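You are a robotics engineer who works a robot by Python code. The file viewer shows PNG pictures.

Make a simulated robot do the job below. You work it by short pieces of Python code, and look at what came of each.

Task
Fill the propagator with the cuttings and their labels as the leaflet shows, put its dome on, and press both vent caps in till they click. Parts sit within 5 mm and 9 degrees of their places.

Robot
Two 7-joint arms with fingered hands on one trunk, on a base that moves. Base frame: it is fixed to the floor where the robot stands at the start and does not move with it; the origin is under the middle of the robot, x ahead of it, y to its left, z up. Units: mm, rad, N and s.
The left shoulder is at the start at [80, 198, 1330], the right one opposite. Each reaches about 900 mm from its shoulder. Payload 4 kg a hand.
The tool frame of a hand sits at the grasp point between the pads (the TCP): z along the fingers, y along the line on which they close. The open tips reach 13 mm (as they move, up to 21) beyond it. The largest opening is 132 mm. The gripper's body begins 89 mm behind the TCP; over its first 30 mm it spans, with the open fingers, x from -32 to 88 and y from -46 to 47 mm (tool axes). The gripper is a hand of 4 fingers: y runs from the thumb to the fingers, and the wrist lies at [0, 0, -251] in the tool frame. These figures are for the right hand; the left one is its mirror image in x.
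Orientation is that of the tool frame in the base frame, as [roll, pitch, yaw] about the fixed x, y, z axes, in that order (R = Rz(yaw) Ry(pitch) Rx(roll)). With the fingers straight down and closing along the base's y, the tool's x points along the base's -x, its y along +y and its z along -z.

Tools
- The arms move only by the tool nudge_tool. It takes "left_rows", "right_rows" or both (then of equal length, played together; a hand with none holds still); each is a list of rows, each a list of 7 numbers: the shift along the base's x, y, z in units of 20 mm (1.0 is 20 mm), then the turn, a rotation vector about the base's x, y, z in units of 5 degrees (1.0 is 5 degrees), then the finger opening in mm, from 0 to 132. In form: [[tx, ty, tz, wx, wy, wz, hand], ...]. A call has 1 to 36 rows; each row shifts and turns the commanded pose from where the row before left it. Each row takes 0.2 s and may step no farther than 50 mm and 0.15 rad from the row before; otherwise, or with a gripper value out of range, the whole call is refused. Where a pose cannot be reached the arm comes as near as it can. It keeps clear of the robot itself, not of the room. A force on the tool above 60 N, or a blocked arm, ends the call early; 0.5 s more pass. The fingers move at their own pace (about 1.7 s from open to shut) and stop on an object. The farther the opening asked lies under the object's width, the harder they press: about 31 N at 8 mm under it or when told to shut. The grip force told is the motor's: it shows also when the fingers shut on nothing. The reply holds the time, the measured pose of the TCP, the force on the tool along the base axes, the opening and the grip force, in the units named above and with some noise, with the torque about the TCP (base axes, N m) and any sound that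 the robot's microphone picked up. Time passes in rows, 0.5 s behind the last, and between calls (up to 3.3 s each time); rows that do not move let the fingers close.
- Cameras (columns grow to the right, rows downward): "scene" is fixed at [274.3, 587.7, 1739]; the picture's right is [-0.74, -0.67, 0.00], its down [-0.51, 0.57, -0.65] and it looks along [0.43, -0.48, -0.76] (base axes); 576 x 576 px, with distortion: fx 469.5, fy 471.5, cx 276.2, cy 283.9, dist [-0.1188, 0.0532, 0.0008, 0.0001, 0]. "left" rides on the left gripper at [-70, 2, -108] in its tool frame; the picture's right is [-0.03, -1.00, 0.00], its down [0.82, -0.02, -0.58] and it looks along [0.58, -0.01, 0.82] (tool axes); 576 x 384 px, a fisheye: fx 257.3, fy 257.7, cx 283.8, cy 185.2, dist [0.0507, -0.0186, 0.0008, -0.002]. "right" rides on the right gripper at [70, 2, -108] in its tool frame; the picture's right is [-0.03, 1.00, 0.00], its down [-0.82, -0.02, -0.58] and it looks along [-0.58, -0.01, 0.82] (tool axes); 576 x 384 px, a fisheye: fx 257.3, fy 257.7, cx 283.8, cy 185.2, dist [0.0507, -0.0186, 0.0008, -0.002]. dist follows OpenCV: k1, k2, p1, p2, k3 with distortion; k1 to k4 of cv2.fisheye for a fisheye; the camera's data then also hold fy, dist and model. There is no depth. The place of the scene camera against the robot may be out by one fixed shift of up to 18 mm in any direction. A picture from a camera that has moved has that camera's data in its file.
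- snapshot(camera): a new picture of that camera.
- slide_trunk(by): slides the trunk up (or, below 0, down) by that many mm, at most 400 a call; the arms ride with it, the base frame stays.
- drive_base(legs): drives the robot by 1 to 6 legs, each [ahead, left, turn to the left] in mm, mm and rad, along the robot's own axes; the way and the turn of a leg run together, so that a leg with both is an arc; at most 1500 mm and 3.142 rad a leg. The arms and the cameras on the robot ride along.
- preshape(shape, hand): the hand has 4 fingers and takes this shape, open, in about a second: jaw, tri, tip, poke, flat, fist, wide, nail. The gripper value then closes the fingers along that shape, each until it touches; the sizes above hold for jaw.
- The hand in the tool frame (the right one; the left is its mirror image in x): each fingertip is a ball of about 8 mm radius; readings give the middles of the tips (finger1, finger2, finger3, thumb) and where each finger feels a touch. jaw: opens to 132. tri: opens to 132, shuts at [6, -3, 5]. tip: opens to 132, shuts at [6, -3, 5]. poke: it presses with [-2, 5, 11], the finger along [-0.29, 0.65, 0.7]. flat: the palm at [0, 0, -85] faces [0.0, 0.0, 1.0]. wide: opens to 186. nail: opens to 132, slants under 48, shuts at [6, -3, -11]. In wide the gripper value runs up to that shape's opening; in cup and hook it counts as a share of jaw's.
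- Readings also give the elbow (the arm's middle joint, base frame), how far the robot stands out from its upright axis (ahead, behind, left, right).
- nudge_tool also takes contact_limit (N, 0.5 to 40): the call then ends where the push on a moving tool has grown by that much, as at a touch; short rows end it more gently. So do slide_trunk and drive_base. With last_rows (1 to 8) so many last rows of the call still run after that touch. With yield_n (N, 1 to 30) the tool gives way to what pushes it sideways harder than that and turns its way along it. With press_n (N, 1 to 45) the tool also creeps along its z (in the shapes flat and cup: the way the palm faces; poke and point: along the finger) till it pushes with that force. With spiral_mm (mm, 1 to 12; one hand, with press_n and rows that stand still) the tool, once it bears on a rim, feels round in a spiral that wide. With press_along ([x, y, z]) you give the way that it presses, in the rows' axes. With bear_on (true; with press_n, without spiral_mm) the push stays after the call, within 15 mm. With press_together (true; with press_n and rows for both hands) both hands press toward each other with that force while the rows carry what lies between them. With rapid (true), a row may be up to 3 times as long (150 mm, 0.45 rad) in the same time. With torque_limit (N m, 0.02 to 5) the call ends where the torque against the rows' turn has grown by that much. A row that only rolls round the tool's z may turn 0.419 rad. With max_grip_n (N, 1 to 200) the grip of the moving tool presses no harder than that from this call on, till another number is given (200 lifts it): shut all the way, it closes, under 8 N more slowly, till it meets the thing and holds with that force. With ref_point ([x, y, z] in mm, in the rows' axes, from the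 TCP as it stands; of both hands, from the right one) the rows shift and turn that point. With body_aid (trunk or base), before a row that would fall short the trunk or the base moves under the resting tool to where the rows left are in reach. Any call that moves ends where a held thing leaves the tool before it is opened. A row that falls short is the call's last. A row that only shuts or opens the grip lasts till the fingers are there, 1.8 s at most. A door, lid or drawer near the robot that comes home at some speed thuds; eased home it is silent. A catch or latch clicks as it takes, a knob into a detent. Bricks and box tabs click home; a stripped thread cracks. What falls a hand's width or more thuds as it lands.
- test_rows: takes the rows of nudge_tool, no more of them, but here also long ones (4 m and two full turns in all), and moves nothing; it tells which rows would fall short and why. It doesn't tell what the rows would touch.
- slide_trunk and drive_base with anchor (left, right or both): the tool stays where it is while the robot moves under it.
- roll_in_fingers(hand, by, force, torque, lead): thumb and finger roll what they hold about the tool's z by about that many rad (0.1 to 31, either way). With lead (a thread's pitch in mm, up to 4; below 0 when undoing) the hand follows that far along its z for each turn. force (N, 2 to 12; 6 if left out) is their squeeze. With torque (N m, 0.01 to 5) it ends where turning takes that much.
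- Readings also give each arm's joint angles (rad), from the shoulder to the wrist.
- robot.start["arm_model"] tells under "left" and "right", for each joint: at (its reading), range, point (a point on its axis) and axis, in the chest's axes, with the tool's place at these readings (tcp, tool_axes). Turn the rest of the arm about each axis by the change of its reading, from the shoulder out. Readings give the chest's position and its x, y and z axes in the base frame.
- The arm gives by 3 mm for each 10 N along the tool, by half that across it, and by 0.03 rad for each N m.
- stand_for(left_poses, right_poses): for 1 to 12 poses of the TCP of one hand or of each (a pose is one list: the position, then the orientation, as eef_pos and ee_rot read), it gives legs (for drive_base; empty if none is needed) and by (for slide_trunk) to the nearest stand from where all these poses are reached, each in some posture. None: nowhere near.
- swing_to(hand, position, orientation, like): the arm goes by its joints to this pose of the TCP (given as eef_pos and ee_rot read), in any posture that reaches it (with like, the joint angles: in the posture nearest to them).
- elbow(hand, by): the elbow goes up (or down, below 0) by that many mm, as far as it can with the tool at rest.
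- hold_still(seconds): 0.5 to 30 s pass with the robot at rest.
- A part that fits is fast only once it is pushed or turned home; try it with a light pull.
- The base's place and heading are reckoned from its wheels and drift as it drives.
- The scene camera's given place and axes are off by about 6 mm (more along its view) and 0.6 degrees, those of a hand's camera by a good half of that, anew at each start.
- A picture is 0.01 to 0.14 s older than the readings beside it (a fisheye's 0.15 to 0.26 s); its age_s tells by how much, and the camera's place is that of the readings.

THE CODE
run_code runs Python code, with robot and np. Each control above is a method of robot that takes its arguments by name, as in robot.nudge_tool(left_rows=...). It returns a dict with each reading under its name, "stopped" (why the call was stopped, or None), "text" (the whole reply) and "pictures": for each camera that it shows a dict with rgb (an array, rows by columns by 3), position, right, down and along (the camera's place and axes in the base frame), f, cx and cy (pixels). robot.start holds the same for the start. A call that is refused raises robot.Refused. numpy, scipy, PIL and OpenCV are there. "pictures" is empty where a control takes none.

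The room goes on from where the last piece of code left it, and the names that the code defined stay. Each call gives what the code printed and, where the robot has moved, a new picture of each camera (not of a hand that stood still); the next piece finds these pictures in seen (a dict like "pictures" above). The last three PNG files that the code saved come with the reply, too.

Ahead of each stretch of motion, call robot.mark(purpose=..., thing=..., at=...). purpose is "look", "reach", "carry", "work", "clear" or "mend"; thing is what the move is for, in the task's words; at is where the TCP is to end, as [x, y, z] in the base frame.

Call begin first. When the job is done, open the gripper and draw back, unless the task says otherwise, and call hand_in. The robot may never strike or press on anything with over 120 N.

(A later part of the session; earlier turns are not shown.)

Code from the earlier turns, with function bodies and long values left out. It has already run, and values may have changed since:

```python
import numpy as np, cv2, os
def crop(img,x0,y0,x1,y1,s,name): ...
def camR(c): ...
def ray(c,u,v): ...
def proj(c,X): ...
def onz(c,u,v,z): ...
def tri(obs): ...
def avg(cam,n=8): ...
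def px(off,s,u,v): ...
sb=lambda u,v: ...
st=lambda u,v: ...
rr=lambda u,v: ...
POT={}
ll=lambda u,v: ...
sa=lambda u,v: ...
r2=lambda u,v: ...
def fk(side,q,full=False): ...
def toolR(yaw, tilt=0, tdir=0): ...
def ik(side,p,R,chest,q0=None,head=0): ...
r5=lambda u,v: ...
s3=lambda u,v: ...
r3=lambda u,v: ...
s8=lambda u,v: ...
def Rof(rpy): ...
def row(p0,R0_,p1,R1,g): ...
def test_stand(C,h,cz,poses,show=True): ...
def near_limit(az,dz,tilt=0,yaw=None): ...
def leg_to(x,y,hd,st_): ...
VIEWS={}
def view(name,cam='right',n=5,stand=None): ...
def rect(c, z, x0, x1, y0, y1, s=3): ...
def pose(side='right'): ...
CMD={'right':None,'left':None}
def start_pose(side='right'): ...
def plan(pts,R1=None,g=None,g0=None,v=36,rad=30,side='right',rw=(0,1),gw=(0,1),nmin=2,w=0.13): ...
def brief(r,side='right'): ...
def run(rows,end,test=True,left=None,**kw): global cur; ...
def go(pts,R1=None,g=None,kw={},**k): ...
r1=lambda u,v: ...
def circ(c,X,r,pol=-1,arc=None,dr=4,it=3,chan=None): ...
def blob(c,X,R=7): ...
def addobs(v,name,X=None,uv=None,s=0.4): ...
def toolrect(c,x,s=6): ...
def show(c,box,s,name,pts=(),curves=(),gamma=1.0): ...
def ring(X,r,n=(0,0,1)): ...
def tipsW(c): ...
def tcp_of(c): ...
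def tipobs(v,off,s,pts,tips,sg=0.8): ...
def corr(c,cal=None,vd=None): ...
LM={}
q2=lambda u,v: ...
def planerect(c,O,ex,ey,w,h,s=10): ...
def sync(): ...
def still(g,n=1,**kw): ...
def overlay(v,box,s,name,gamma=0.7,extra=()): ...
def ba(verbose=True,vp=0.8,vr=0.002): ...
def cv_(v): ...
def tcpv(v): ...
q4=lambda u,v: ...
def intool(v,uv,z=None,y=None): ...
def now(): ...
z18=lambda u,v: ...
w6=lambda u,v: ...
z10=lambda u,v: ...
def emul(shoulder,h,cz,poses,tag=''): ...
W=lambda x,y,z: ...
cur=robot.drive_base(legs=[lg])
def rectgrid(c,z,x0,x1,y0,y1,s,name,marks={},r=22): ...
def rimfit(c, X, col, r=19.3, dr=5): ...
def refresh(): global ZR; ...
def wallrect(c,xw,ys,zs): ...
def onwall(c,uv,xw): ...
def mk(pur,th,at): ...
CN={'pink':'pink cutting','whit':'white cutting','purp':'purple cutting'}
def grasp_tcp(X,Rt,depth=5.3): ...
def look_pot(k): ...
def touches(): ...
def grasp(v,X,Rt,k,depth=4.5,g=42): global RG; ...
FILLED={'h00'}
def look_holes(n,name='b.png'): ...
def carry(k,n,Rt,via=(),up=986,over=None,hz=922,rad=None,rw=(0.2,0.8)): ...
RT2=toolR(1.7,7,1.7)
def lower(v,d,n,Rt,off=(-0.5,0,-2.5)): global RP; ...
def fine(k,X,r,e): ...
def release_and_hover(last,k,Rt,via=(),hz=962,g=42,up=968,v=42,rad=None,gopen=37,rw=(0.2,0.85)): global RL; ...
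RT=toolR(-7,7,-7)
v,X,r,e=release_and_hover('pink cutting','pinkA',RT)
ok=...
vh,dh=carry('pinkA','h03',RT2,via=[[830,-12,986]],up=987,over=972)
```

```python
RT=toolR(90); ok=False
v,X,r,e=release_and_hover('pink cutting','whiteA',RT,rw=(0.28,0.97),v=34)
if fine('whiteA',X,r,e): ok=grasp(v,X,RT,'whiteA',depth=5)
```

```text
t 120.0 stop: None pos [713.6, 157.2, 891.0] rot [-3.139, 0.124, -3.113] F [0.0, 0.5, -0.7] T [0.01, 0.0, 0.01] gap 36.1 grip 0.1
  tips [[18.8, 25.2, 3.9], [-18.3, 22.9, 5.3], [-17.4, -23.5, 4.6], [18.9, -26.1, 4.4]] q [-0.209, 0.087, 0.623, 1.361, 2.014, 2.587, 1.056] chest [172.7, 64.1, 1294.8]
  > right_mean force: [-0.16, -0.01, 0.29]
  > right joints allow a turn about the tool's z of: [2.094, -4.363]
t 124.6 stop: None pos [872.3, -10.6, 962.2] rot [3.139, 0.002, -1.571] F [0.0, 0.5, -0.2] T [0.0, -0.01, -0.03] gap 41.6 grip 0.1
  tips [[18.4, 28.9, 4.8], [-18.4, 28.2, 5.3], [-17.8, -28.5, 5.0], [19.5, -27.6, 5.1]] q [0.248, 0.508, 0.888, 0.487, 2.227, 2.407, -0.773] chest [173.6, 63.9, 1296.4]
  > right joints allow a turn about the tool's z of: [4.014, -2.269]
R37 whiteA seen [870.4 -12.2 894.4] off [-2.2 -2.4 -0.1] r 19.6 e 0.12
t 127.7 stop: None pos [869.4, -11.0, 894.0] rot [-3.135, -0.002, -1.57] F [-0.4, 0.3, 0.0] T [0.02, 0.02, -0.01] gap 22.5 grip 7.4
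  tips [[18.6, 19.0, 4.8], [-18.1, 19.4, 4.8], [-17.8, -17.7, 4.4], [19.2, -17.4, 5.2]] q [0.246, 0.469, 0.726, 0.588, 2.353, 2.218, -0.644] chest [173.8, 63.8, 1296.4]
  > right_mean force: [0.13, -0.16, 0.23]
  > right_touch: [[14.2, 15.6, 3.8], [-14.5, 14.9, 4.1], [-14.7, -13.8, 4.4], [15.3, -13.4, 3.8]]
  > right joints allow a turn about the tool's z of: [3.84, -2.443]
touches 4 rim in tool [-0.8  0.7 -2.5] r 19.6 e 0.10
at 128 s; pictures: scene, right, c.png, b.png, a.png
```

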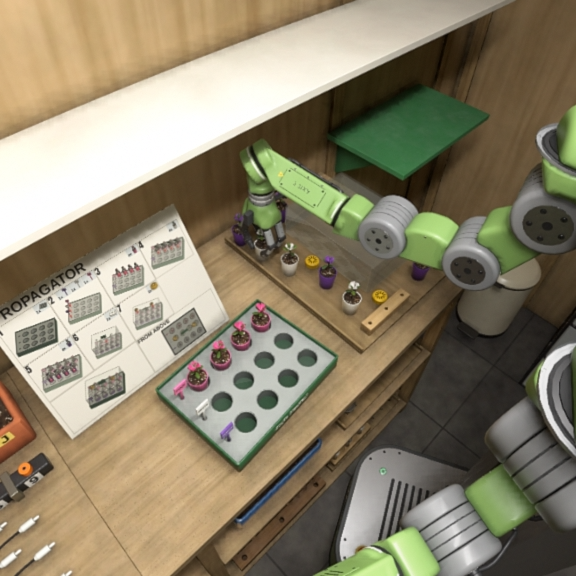

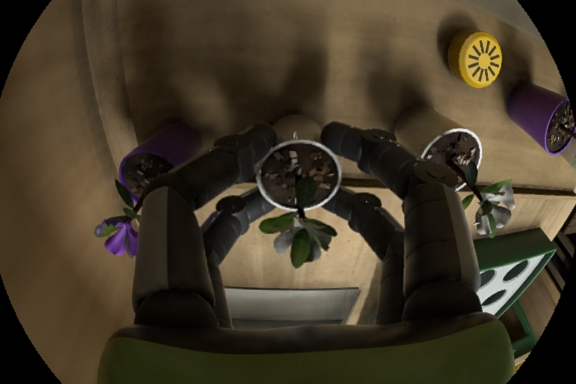

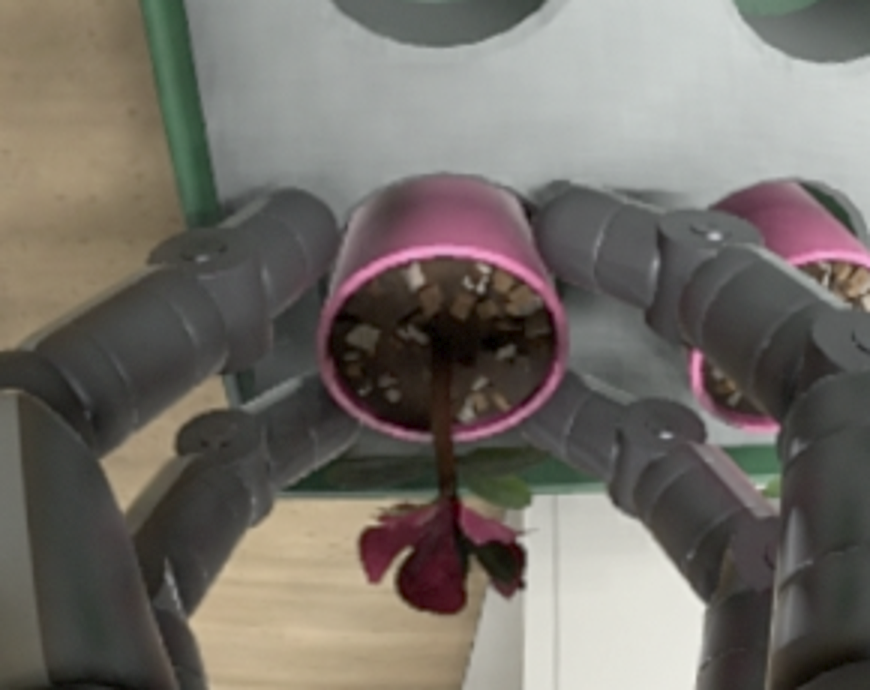

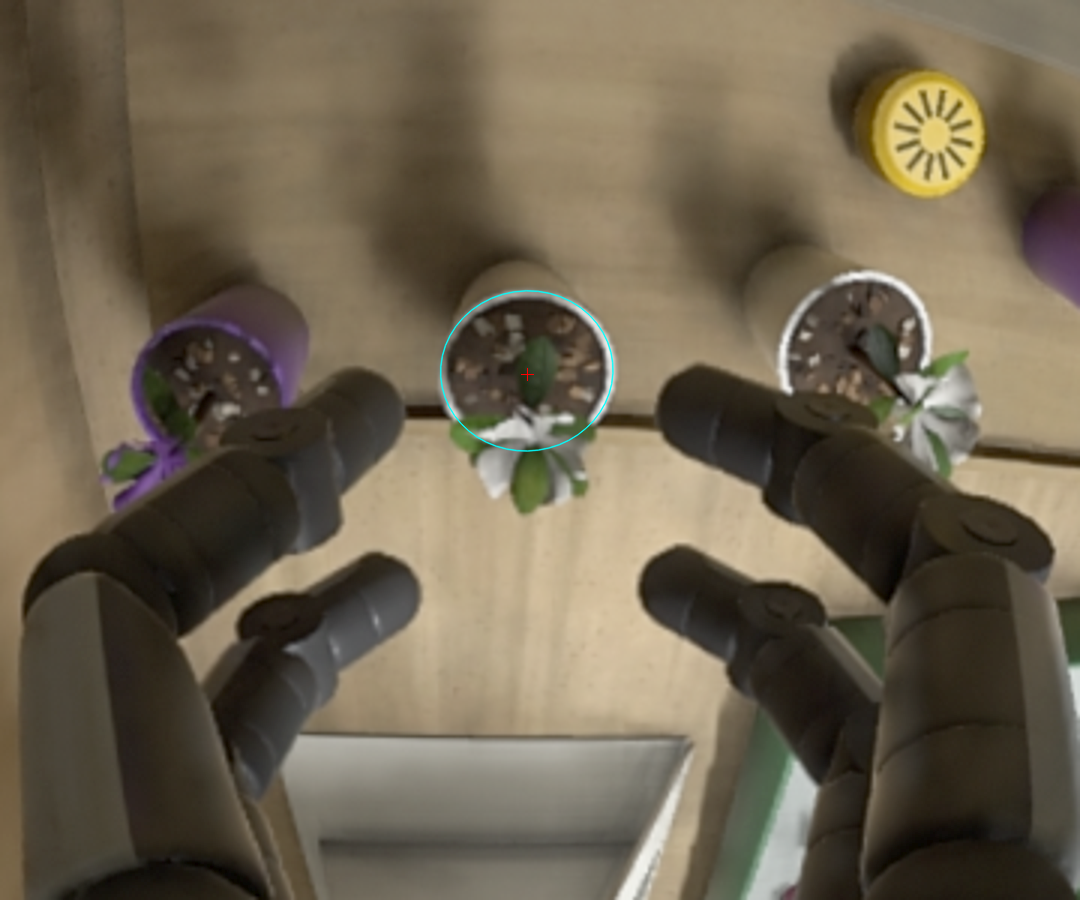

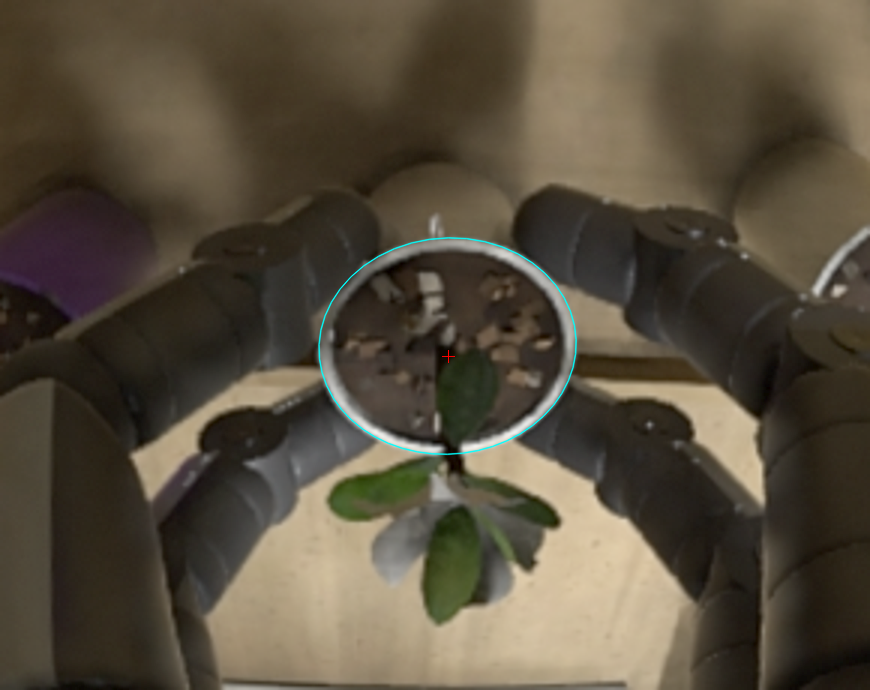

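```python
assert ok
RT2=toolR(91.7)
vh,dh=carry('whiteA','h10',RT2,up=987,over=985)
if dh is not None and np.linalg.norm(dh)<8: lower(vh,dh,'h10',RT2,off=(-0.5,0.3,-2.5))
```

```text
t 131.6 stop: None pos [638.1, 350.8, 920.4] rot [3.141, -0.004, -1.54] F [-0.8, 0.0, 0.2] T [-0.02, 0.02, -0.04] gap 22.0 grip 9.9
  tips [[17.4, 19.2, 3.4], [-17.2, 19.2, 4.2], [-17.6, -16.6, 4.4], [19.2, -17.4, 5.2]] q [-0.555, 0.445, 0.712, 0.731, 2.215, 2.419, -0.014] chest [171.6, 64.6, 1298.2]
  > right_touch: [[15.0, 14.4, 4.0], [-14.4, 14.9, 4.0], [-15.1, -14.0, 3.9], [15.1, -13.1, 4.0]]
  > right joints allow a turn about the tool's z of: [3.316, -3.142]
R38 coarse [0. 0. 0.] [('h11', [-1.4, 0.4], 20.9), ('h21', [-0.4, 0.4], 21.0)] -> [-1.   0.4  0. ]
t 134.0 stop: stopped in row 7 (right hand): the force on the tool changed by as much as was asked; the commanded pose now lies on the row's line, as far along as the tool got pos [642.4, 346.9, 888.0] rot [-3.141, -0.004, -1.54] F [-0.2, 0.7, 0.3] T [-0.01, 0.01, 0.01] gap 22.0 grip 10.3
  tips [[17.4, 19.2, 3.4], [-18.0, 18.6, 4.0], [-17.6, -16.6, 4.4], [19.2, -17.4, 5.2]] q [-0.548, 0.44, 0.623, 0.77, 2.29, 2.313, 0.054] chest [171.6, 64.6, 1298.2]
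  > right_touch: [[14.8, 14.8, 4.2], [-15.2, 14.9, 3.9], [-15.3, -14.6, 4.1], [15.1, -13.0, 3.8]]
  > right joints allow a turn about the tool's z of: [2.967, -3.142]
  > stopped in row 7 (right hand): the force on the tool changed by as much as was asked; the commanded pose now lies on the row's line, as far along as the tool got
seated 888.0
at 134 s; pictures: scene, right, b.png, c.png
```

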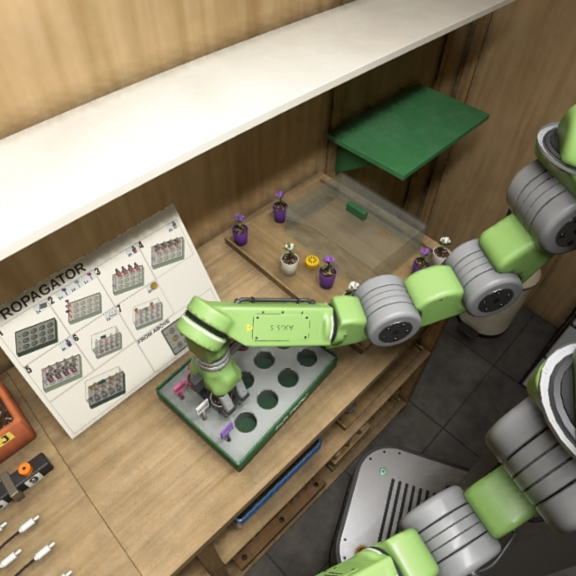

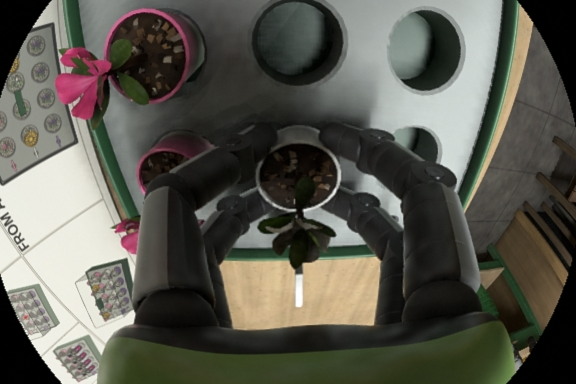

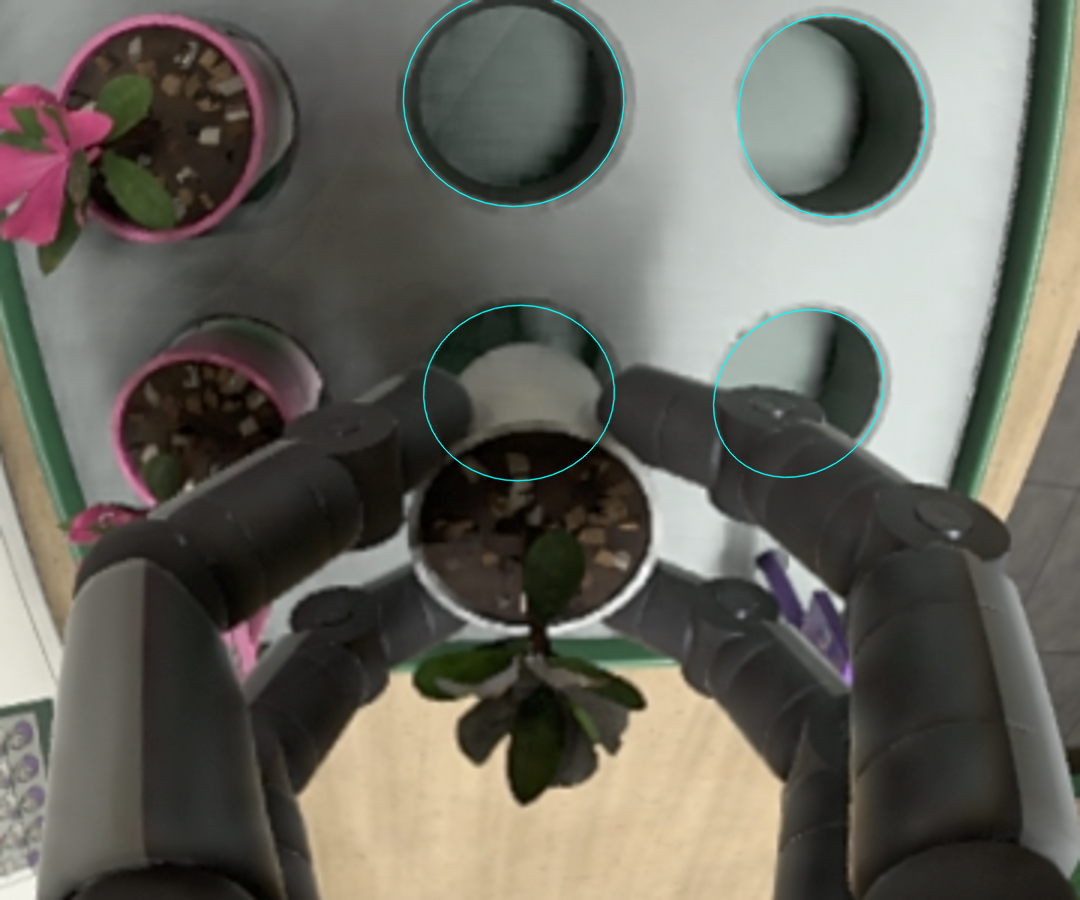

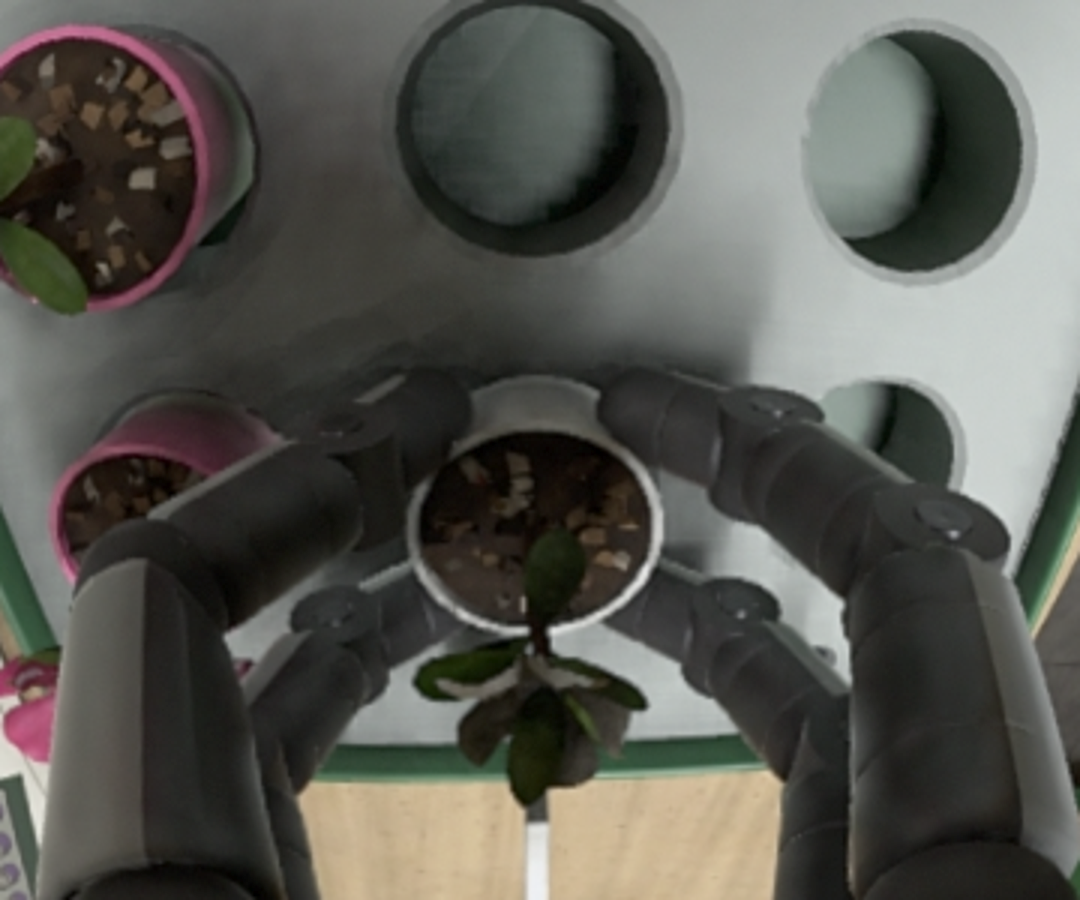

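```python
RT=toolR(90); ok=False
v,X,r,e=release_and_hover('white cutting','whiteB',RT)
if fine('whiteB',X,r,e): ok=grasp(v,X,RT,'whiteB',depth=4.5)
```

```text
t 135.9 stop: None pos [642.4, 346.8, 888.0] rot [3.141, -0.004, -1.54] F [-0.7, 0.0, 2.0] T [-0.01, 0.09, 0.03] gap 39.6 grip 0.1
  tips [[17.7, 27.2, 4.8], [-17.7, 28.1, 4.5], [-18.3, -25.7, 5.1], [18.1, -27.2, 4.8]] q [-0.548, 0.442, 0.621, 0.768, 2.292, 2.311, 0.056] chest [171.4, 64.4, 1298.3]
  > right_mean force: [-0.17, 0.28, 0.53]
  > right_touch: [[17.9, 26.0, 14.3], [-19.1, 27.2, 14.2], -, -]
  > right joints allow a turn about the tool's z of: [2.967, -3.142]
t 139.8 stop: None pos [783.9, -20.9, 961.6] rot [-3.136, 0.0, -1.571] F [-0.7, 0.3, -0.6] T [-0.01, -0.04, -0.01] gap 40.5 grip 0.0
  tips [[18.1, 27.8, 5.5], [-17.9, 28.9, 5.1], [-17.8, -28.3, 6.2], [17.2, -29.1, 4.9]] q [0.243, 0.003, 1.328, 0.646, 2.08, 2.595, -0.915] chest [173.5, 63.0, 1299.4]
  > right joints allow a turn about the tool's z of: [4.014, -2.269]
R39 whiteB seen [785.4 -16.5 894.4] off [-0.6  2.3 -0.1] r 19.6 e 0.12
t 142.4 stop: None pos [783.9, -15.8, 894.6] rot [3.135, 0.005, -1.571] F [-0.5, 0.5, -0.3] T [0.0, -0.01, -0.04] gap 26.1 grip 6.8
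  tips [[18.2, 19.0, 4.3], [-17.9, 19.1, 3.6], [-19.0, -19.0, 4.6], [18.0, -20.2, 4.5]] q [0.236, 0.007, 1.1, 0.777, 2.229, 2.414, -0.764] chest [173.6, 63.0, 1299.4]
  > right_mean force: [-0.04, 0.07, 0.18]
  > right_touch: [[14.8, 14.2, 3.0], [-12.8, 15.2, 4.7], [-14.9, -14.1, 4.0], [14.4, -16.2, 4.2]]
  > right joints allow a turn about the tool's z of: [4.014, -2.443]
touches 4 rim in tool [-0.1 -0.8 -2.5] r 19.6 e 0.11
at 142 s; pictures: scene, right, c.png, b.png, a.png
```

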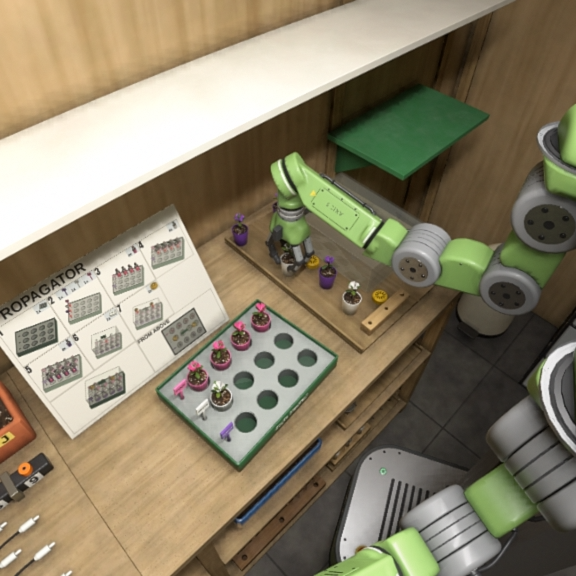

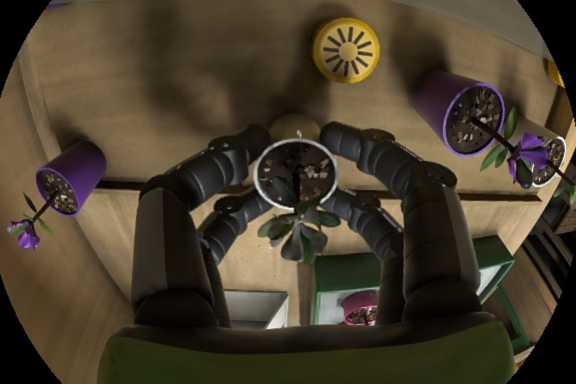

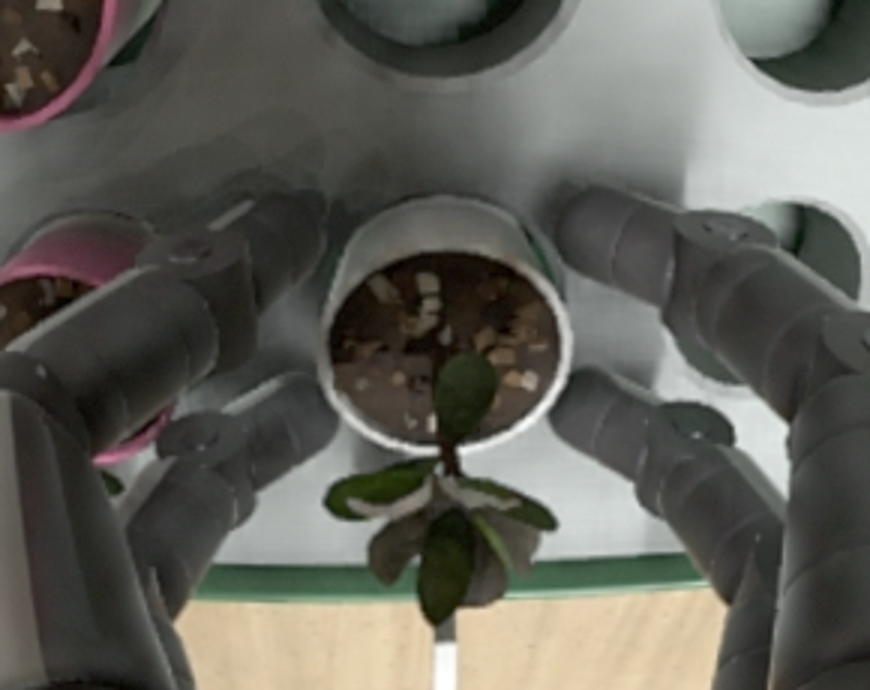

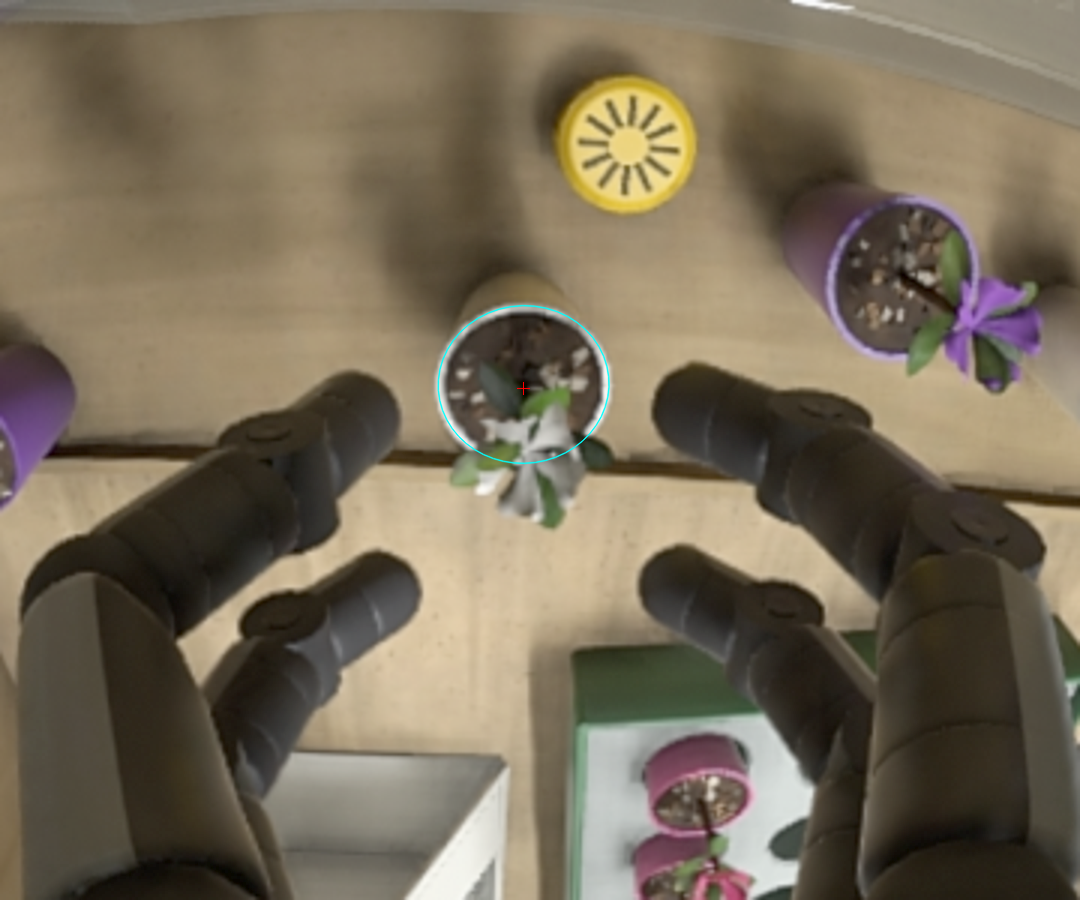

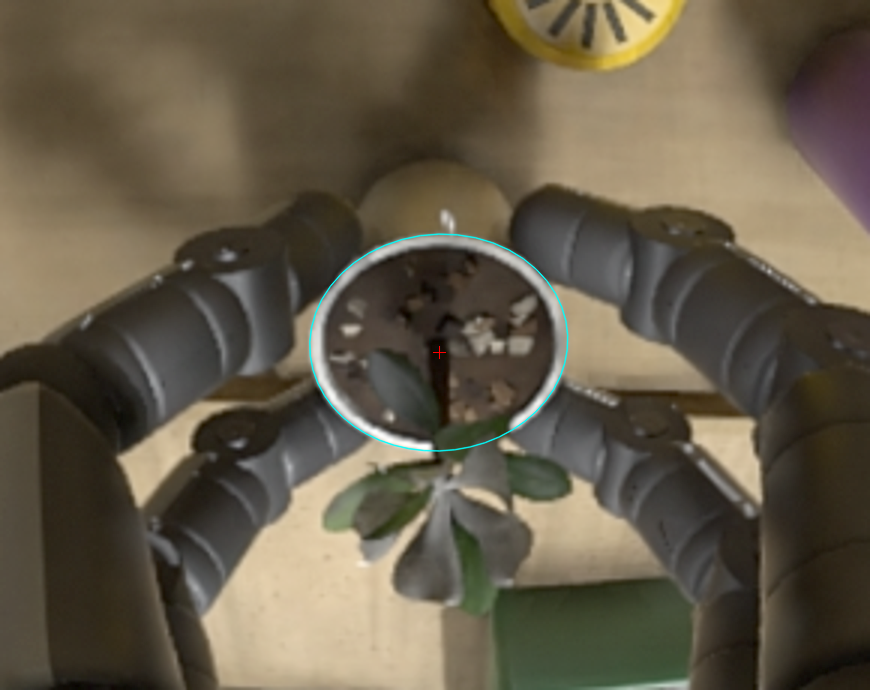

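```python
assert ok
vh,dh=carry('whiteB','h11',RT2,up=987,over=985)
if dh is not None and np.linalg.norm(dh)<8: lower(vh,dh,'h11',RT2,off=(-0.3,-0.5,-2.5))
```

```text
t 146.2 stop: None pos [643.2, 283.0, 923.0] rot [-3.133, 0.0, -1.538] F [-0.6, -0.9, -0.1] T [0.03, 0.0, 0.01] gap 25.9 grip 10.1
  tips [[18.1, 18.2, 4.8], [-17.8, 17.6, 4.4], [-18.3, -18.0, 4.0], [18.1, -18.8, 4.2]] q [-0.471, 0.195, 0.873, 0.92, 2.056, 2.618, -0.255] chest [173.0, 64.1, 1300.0]
  > right_touch: [[15.3, 14.4, 4.2], [-13.4, 14.8, 4.1], [-15.5, -15.4, 4.6], [15.4, -15.3, 3.7]]
  > right joints allow a turn about the tool's z of: [3.316, -3.142]
R40 coarse [1.5 0.  0. ] [('h12', [1.2, -0.2], 21.2), ('h21', [1.8, -0.2], 21.7), ('h22', [1.3, -0.2], 21.3)] -> [ 1.4 -0.2  0. ]
t 148.7 stop: stopped in row 7 (right hand): the force on the tool changed by as much as was asked; the commanded pose now lies on the row's line, as far along as the tool got pos [644.1, 282.0, 888.6] rot [-3.138, -0.003, -1.545] F [-0.4, 0.9, 2.0] T [0.0, 0.05, 0.03] gap 25.2 grip 8.1
  tips [[18.5, 19.1, 5.6], [-17.8, 17.6, 4.4], [-18.3, -18.0, 4.0], [18.1, -18.8, 4.2]] q [-0.469, 0.209, 0.742, 0.981, 2.15, 2.503, -0.154] chest [172.8, 64.3, 1300.0]
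  > right_touch: [[14.4, 14.4, 3.9], [-13.7, 14.9, 4.2], [-15.0, -14.5, 4.0], [15.2, -15.8, 3.8]]
  > right joints allow a turn about the tool's z of: [3.316, -3.142]
  > stopped in row 7 (right hand): the force on the tool changed by as much as was asked; the commanded pose now lies on the row's line, as far along as the tool got
seated 888.6
at 149 s; pictures: scene, right, b.png, c.png
```

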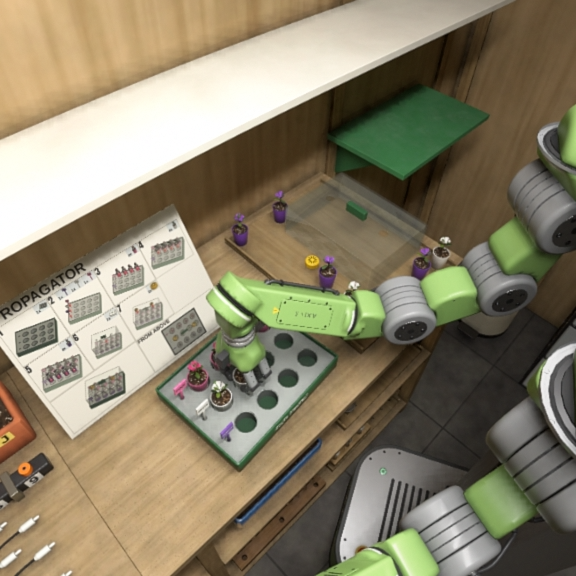

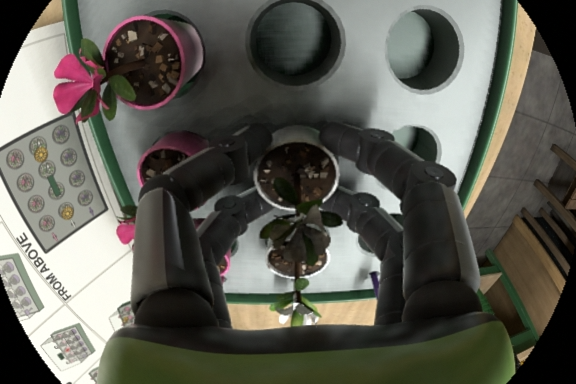

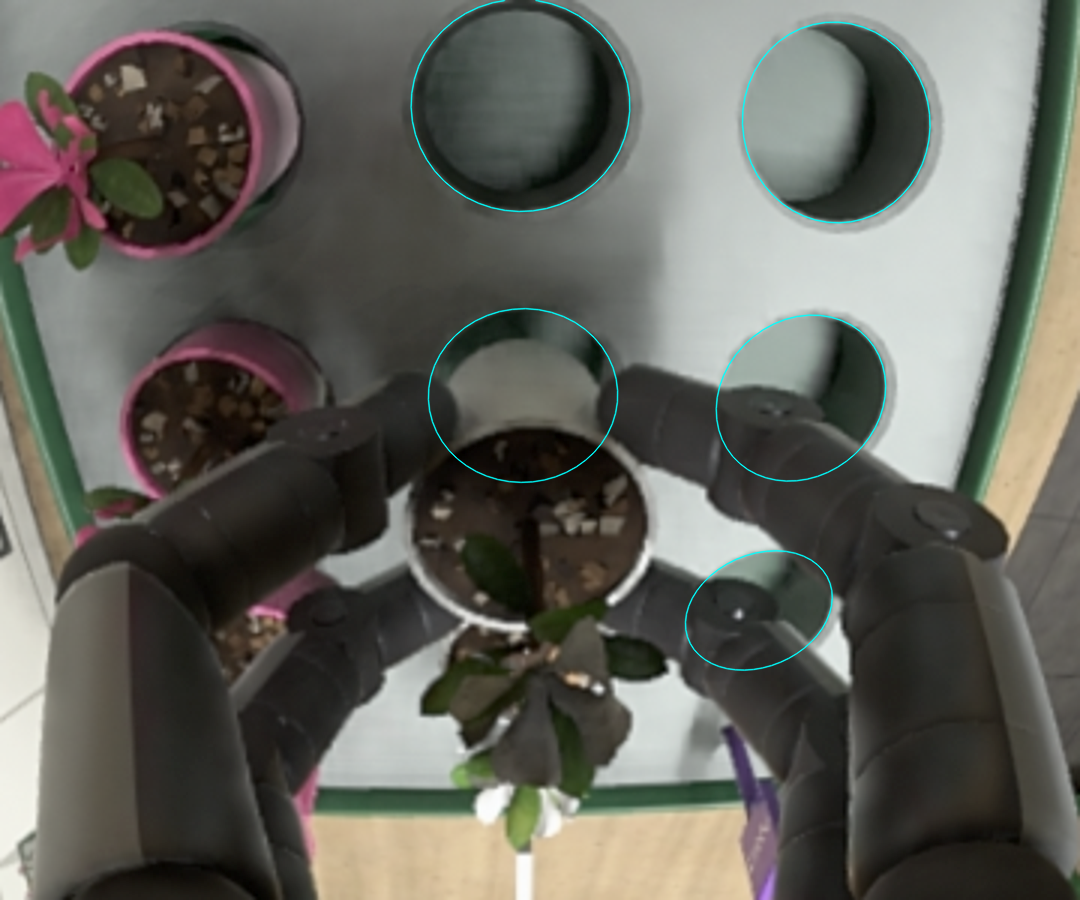

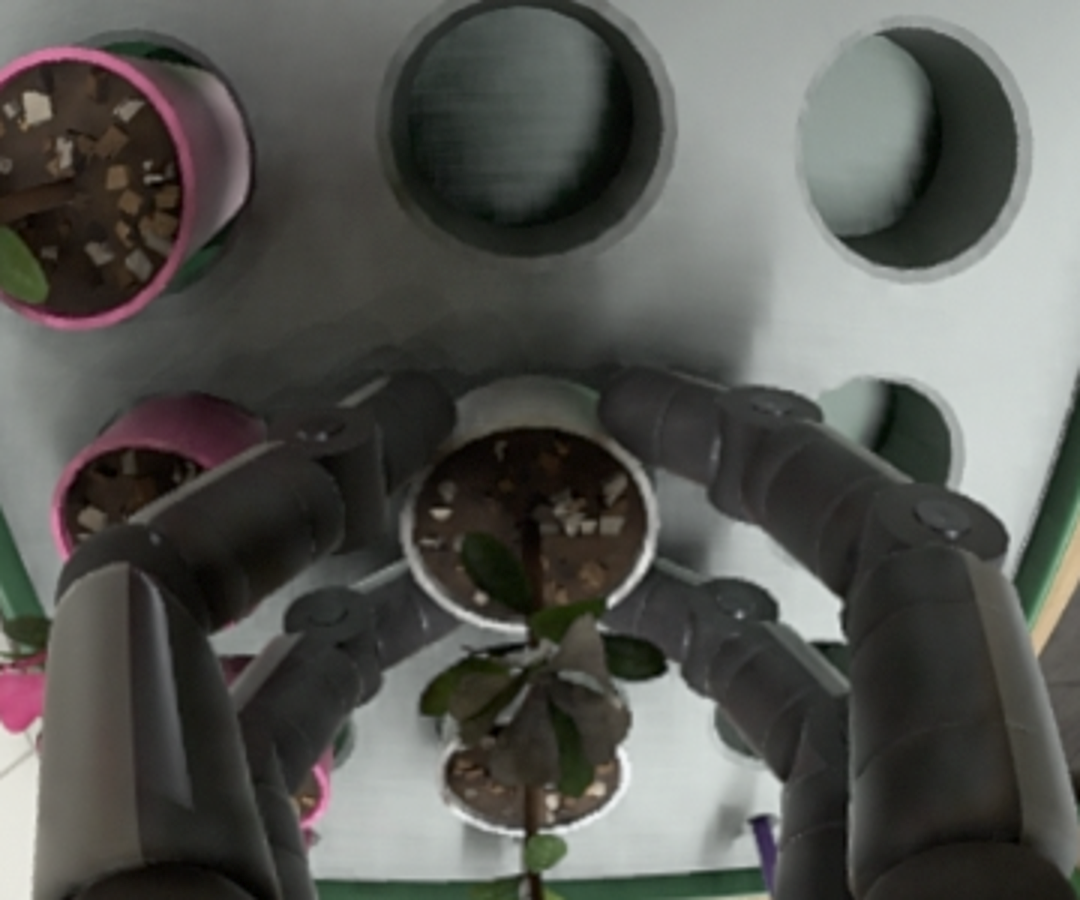

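```python
sh=(320,-88.7)
T=lambda y=0,t=0:toolR(y,t,y)
emul(sh,22.2,1428,[([644,282,1016],T(92)),([630,60,975],T(90)),([*POT['whiteC'][:2],962],T(90)),([*POT['whiteC'][:2],892],T(90)),([*POT['whiteC'][:2],945],T(90)),([645,220,945],T(92))],'whiteC')
emul(sh,22.2,1428,[([645,220,968],T(92)),([640,-130,975],T(30)),([*POT['whiteD'][:2],965],T(-10)),([*POT['whiteD'][:2],892],T(-10)),([*POT['whiteD'][:2],987],T(-10)),([640,-130,987],T(0)),([647,156,950],T(0))],'whiteD')
emul(sh,22.2,1428,[([647,156,968],T(0)),([640,-130,975],T(0)),([*POT['purpD'][:2],965],T(-5)),([*POT['purpD'][:2],892],T(-5)),([*POT['purpD'][:2],987],T(-5)),([630,-130,987],T(0)),([581,154,950],T(0))],'purpD')
p,R=now(); mk('clear','white cutting',[p[0],p[1],p[2]+128])
still(37,1); RL=view('RL',n=1); show(corr(RL),(150,60,440,290),3,'c.png',gamma=0.7)
assert cur['right_finger_gap']>31
print(cur['trunk travel left (down, up)'])
cur=robot.slide_trunk(by=min(128,cur['trunk travel left (down, up)'][1]-2)); brief(cur)
def hover(k,Rt,via=(),hz=962,g=42,v=40,rad=None,rw=(0,0.85),over=970):
    p,R=now(); t=grasp_tcp(POT[k],Rt); mk('reach',CN[k[:4]],t)
    prev=np.array(via[-1] if via else p,float); u=(prev-t)[:2]; u=u/np.linalg.norm(u)*10
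    go([*via,[t[0]+u[0],t[1]+u[1],over],[t[0],t[1],hz]],Rt,g,v=v,rad=rad or [70]*len(via)+[10],rw=rw,gw=(0,0.5))
    o=look_pot(k); os.replace('a.png','b.png'); return o
RT=toolR(90); ok=False
v,X,r,e=hover('whiteC',RT,over=966)
if fine('whiteC',X,r,e): ok=grasp(v,X,RT,'whiteC',depth=4)
```

```text
whiteC [172.8  64.3] every row is in reach
whiteD [172.8  64.3] every row is in reach
purpD [172.8  64.3] every row is in reach
t 149.9 stop: None pos [644.1, 281.7, 888.4] rot [-3.138, -0.003, -1.545] F [-0.3, 0.5, 0.1] T [-0.01, -0.03, 0.03] gap 35.7 grip 0.0
  tips [[18.8, 26.0, 5.0], [-17.5, 23.6, 4.5], [-18.0, -24.3, 5.3], [18.6, -23.6, 4.9]] q [-0.469, 0.209, 0.742, 0.981, 2.149, 2.501, -0.154] chest [172.9, 64.1, 1300.0]
  > right_mean force: [0.06, 0.16, 0.49]
  > right joints allow a turn about the tool's z of: [3.316, -3.142]
[-708.0, 132.0]
t 152.0 stop: None pos [642.7, 283.5, 1016.2] rot [-3.138, -0.003, -1.545] F [-0.1, -0.2, 0.5] T [-0.01, 0.0, -0.01] gap 35.1 grip 0.1
  tips [[18.8, 26.0, 5.0], [-18.0, 26.0, 5.8], [-17.3, -26.6, 6.1], [18.7, -25.9, 5.4]] q [-0.471, 0.206, 0.759, 0.967, 2.15, 2.499, -0.152] chest [171.8, 65.4, 1423.0]
t 154.7 stop: None pos [601.1, -25.4, 961.0] rot [3.138, 0.001, -1.574] F [-0.4, 0.4, 0.2] T [0.02, -0.02, -0.01] gap 39.7 grip 0.0
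  tips [[17.8, 29.3, 4.7], [-18.1, 29.1, 6.3], [-17.1, -27.7, 6.6], [19.2, -29.8, 6.4]] q [0.171, -0.679, 1.031, 1.548, 2.197, 2.45, -0.724] chest [171.6, 62.6, 1423.9]
  > right joints allow a turn about the tool's z of: [4.014, 0.0]
R41 whiteC seen [599.9 -25.5 894.4] off [ 0.6 -0.2 -0.2] r 19.6 e 0.11
t 157.4 stop: None pos [596.7, -22.8, 897.1] rot [-3.137, -0.003, -1.571] F [0.4, 1.0, 0.2] T [0.01, 0.02, 0.0] gap 23.6 grip 8.0
  tips [[17.8, 18.2, 5.5], [-18.3, 17.5, 4.8], [-17.7, -19.4, 4.2], [18.3, -19.2, 4.8]] q [0.152, -0.586, 0.792, 1.55, 2.374, 2.182, -0.525] chest [171.7, 62.6, 1423.8]
  > right_mean force: [-0.21, -0.28, -0.24]
  > right_touch: [[14.2, 15.2, 4.1], [-13.6, 14.1, 3.9], [-14.9, -14.6, 3.4], [14.1, -15.7, 4.3]]
  > right joints allow a turn about the tool's z of: [3.665, -1.396]
touches 4 rim in tool [ 1.  -0.4 -2.5] r 19.2 e 0.10
at 157 s; pictures: scene, right, left, c.png, b.png, a.png
```

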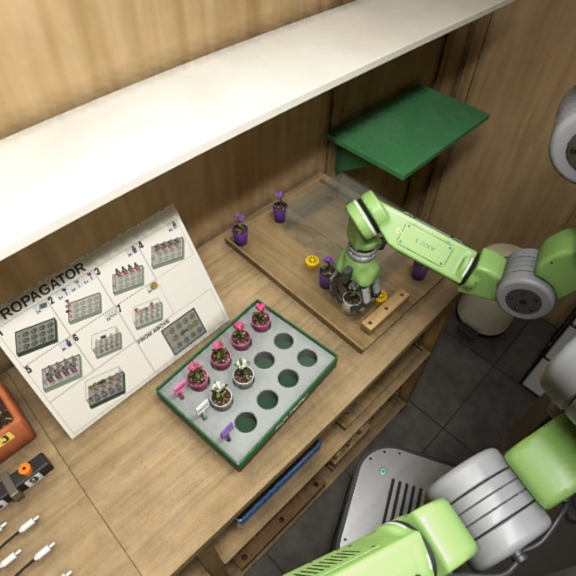

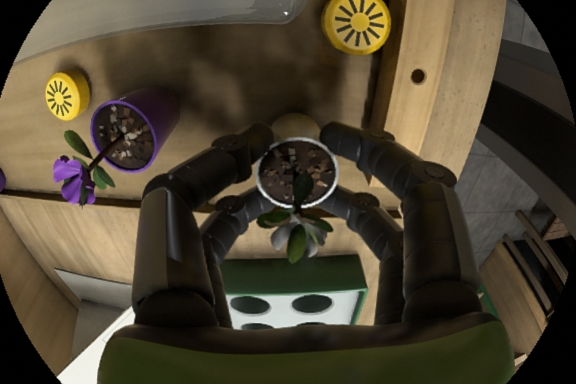

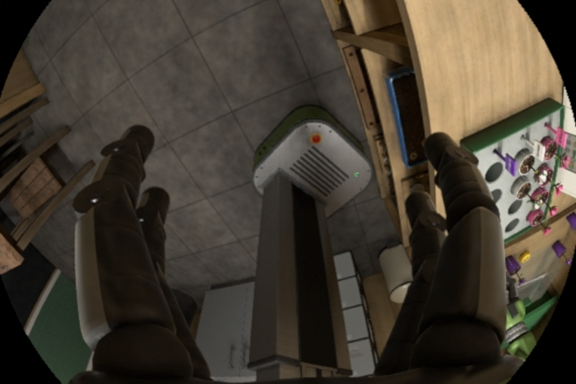

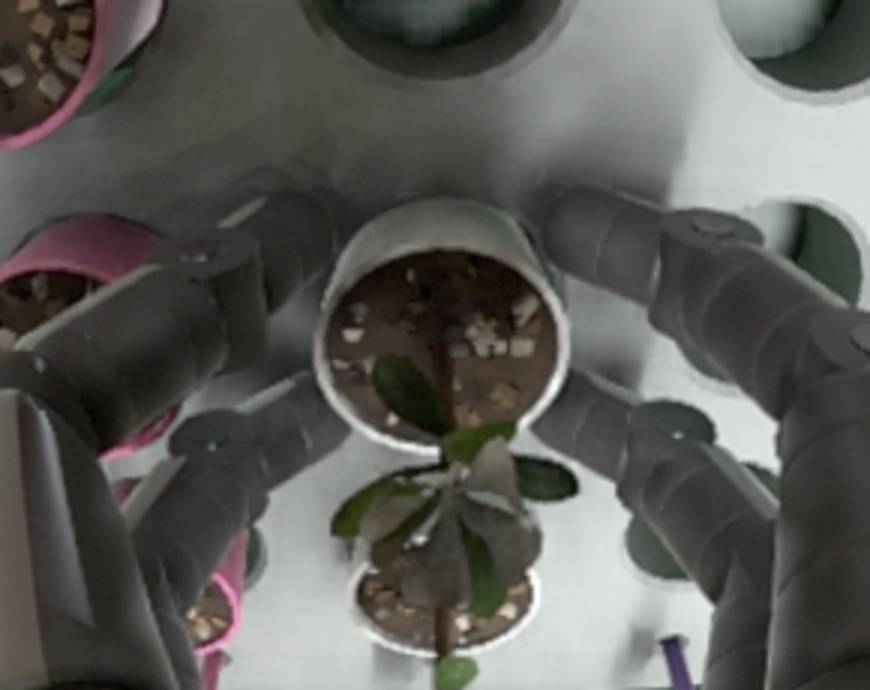

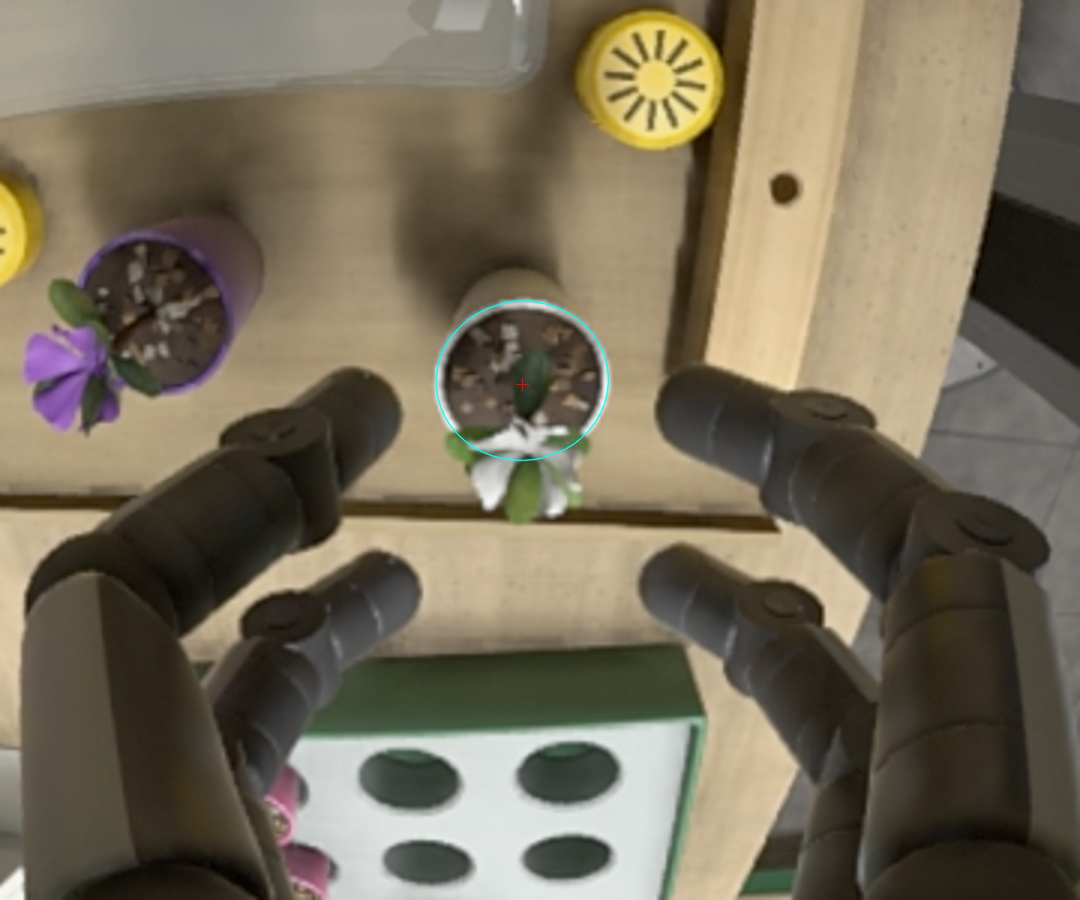

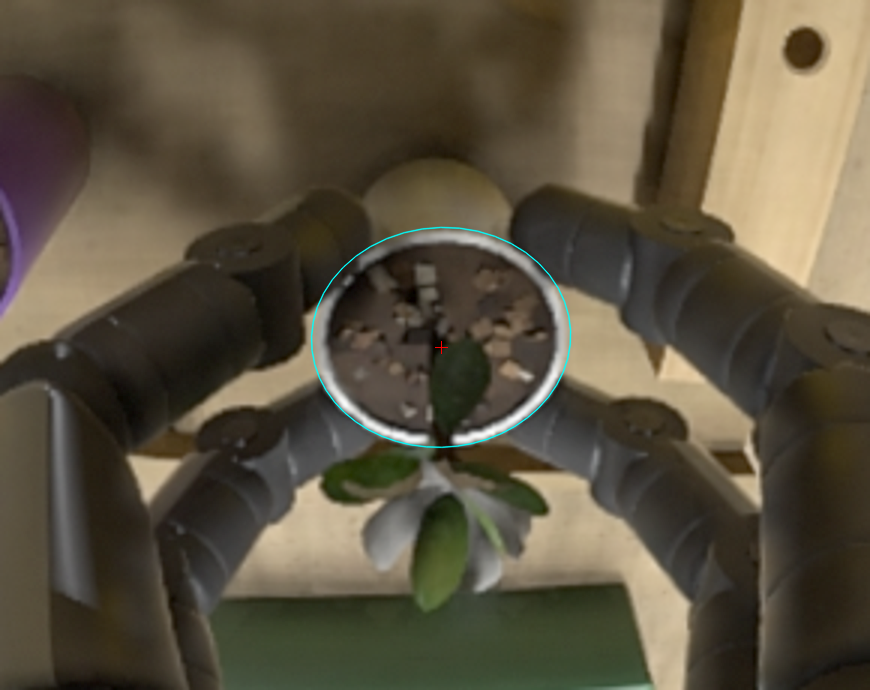

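```python
assert ok
def lower(v,d,n,Rt,off=(-0.5,0,-2.5),zmax=894.5):
    global RP
    CMD['right']=tcp_of(VIEWS[v]); t=LM[n]+d-Rt@np.array(off,float); z0=CMD['right'][0][2]
    go([[t[0],t[1],z0-9],[t[0],t[1],883]],Rt,10,v=8,rad=4,kw=dict(contact_limit=3))
    z=cur['right_eef_pos'][2]; RP=view('RP',n=1); show(corr(RP),(120,0,480,300),3,'c.png',gamma=0.8)
    good=bool(cur['stopped']) and z<zmax
    if good: FILLED.add(n)
    print('seated' if good else 'CHECK',z); return good
vh,dh=carry('whiteC','h12',RT2,up=950,over=950,hz=924,rad=[20,20])
if dh is not None and np.linalg.norm(dh)<8: lower(vh,dh,'h12',RT2,off=(-0.3,-0.3,-0.5))
```

```text
t 160.0 stop: None pos [644.6, 222.4, 924.2] rot [3.141, -0.004, -1.534] F [0.4, -0.8, -0.7] T [0.0, 0.03, 0.01] gap 23.7 grip 10.2
  tips [[17.8, 18.2, 5.5], [-18.3, 17.5, 4.8], [-17.5, -18.0, 3.6], [18.8, -18.9, 4.1]] q [-0.375, 0.063, 0.609, 1.108, 2.34, 2.234, -0.07] chest [173.0, 62.9, 1425.1]
  > right_touch: [[14.2, 14.6, 3.9], [-14.4, 14.3, 4.8], [-15.4, -13.9, 4.6], [14.9, -13.4, 3.7]]
  > right joints allow a turn about the tool's z of: [3.142, -3.142]
R42 coarse [1.5 1.5 0. ] [('h13', [0.4, 0.8], 21.3), ('h20', [0.5, 2.1], 21.1), ('h23', [0.4, 0.9], 21.3)] -> [0.4 1.1 0. ]
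t 162.3 stop: stopped in row 8 (right hand): the force on the tool changed by as much as was asked; the commanded pose now lies on the row's line, as far along as the tool got pos [646.3, 219.2, 889.5] rot [-3.138, -0.003, -1.542] F [-0.4, -0.1, 1.0] T [-0.05, 0.03, 0.01] gap 23.7 grip 10.5
  tips [[18.4, 19.3, 3.9], [-17.6, 17.5, 4.1], [-17.5, -18.0, 3.6], [18.7, -18.0, 4.1]] q [-0.372, 0.087, 0.517, 1.096, 2.426, 2.091, 0.019] chest [173.4, 65.0, 1424.5]
  > right_touch: [[15.2, 14.8, 3.3], [-14.8, 13.7, 4.9], [-15.4, -14.4, 4.0], [15.2, -14.3, 4.6]]
  > right joints allow a turn about the tool's z of: [2.967, -3.142]
  > stopped in row 8 (right hand): the force on the tool changed by as much as was asked; the commanded pose now lies on the row's line, as far along as the tool got
seated 889.5
at 162 s; pictures: scene, right, b.png, c.png
```

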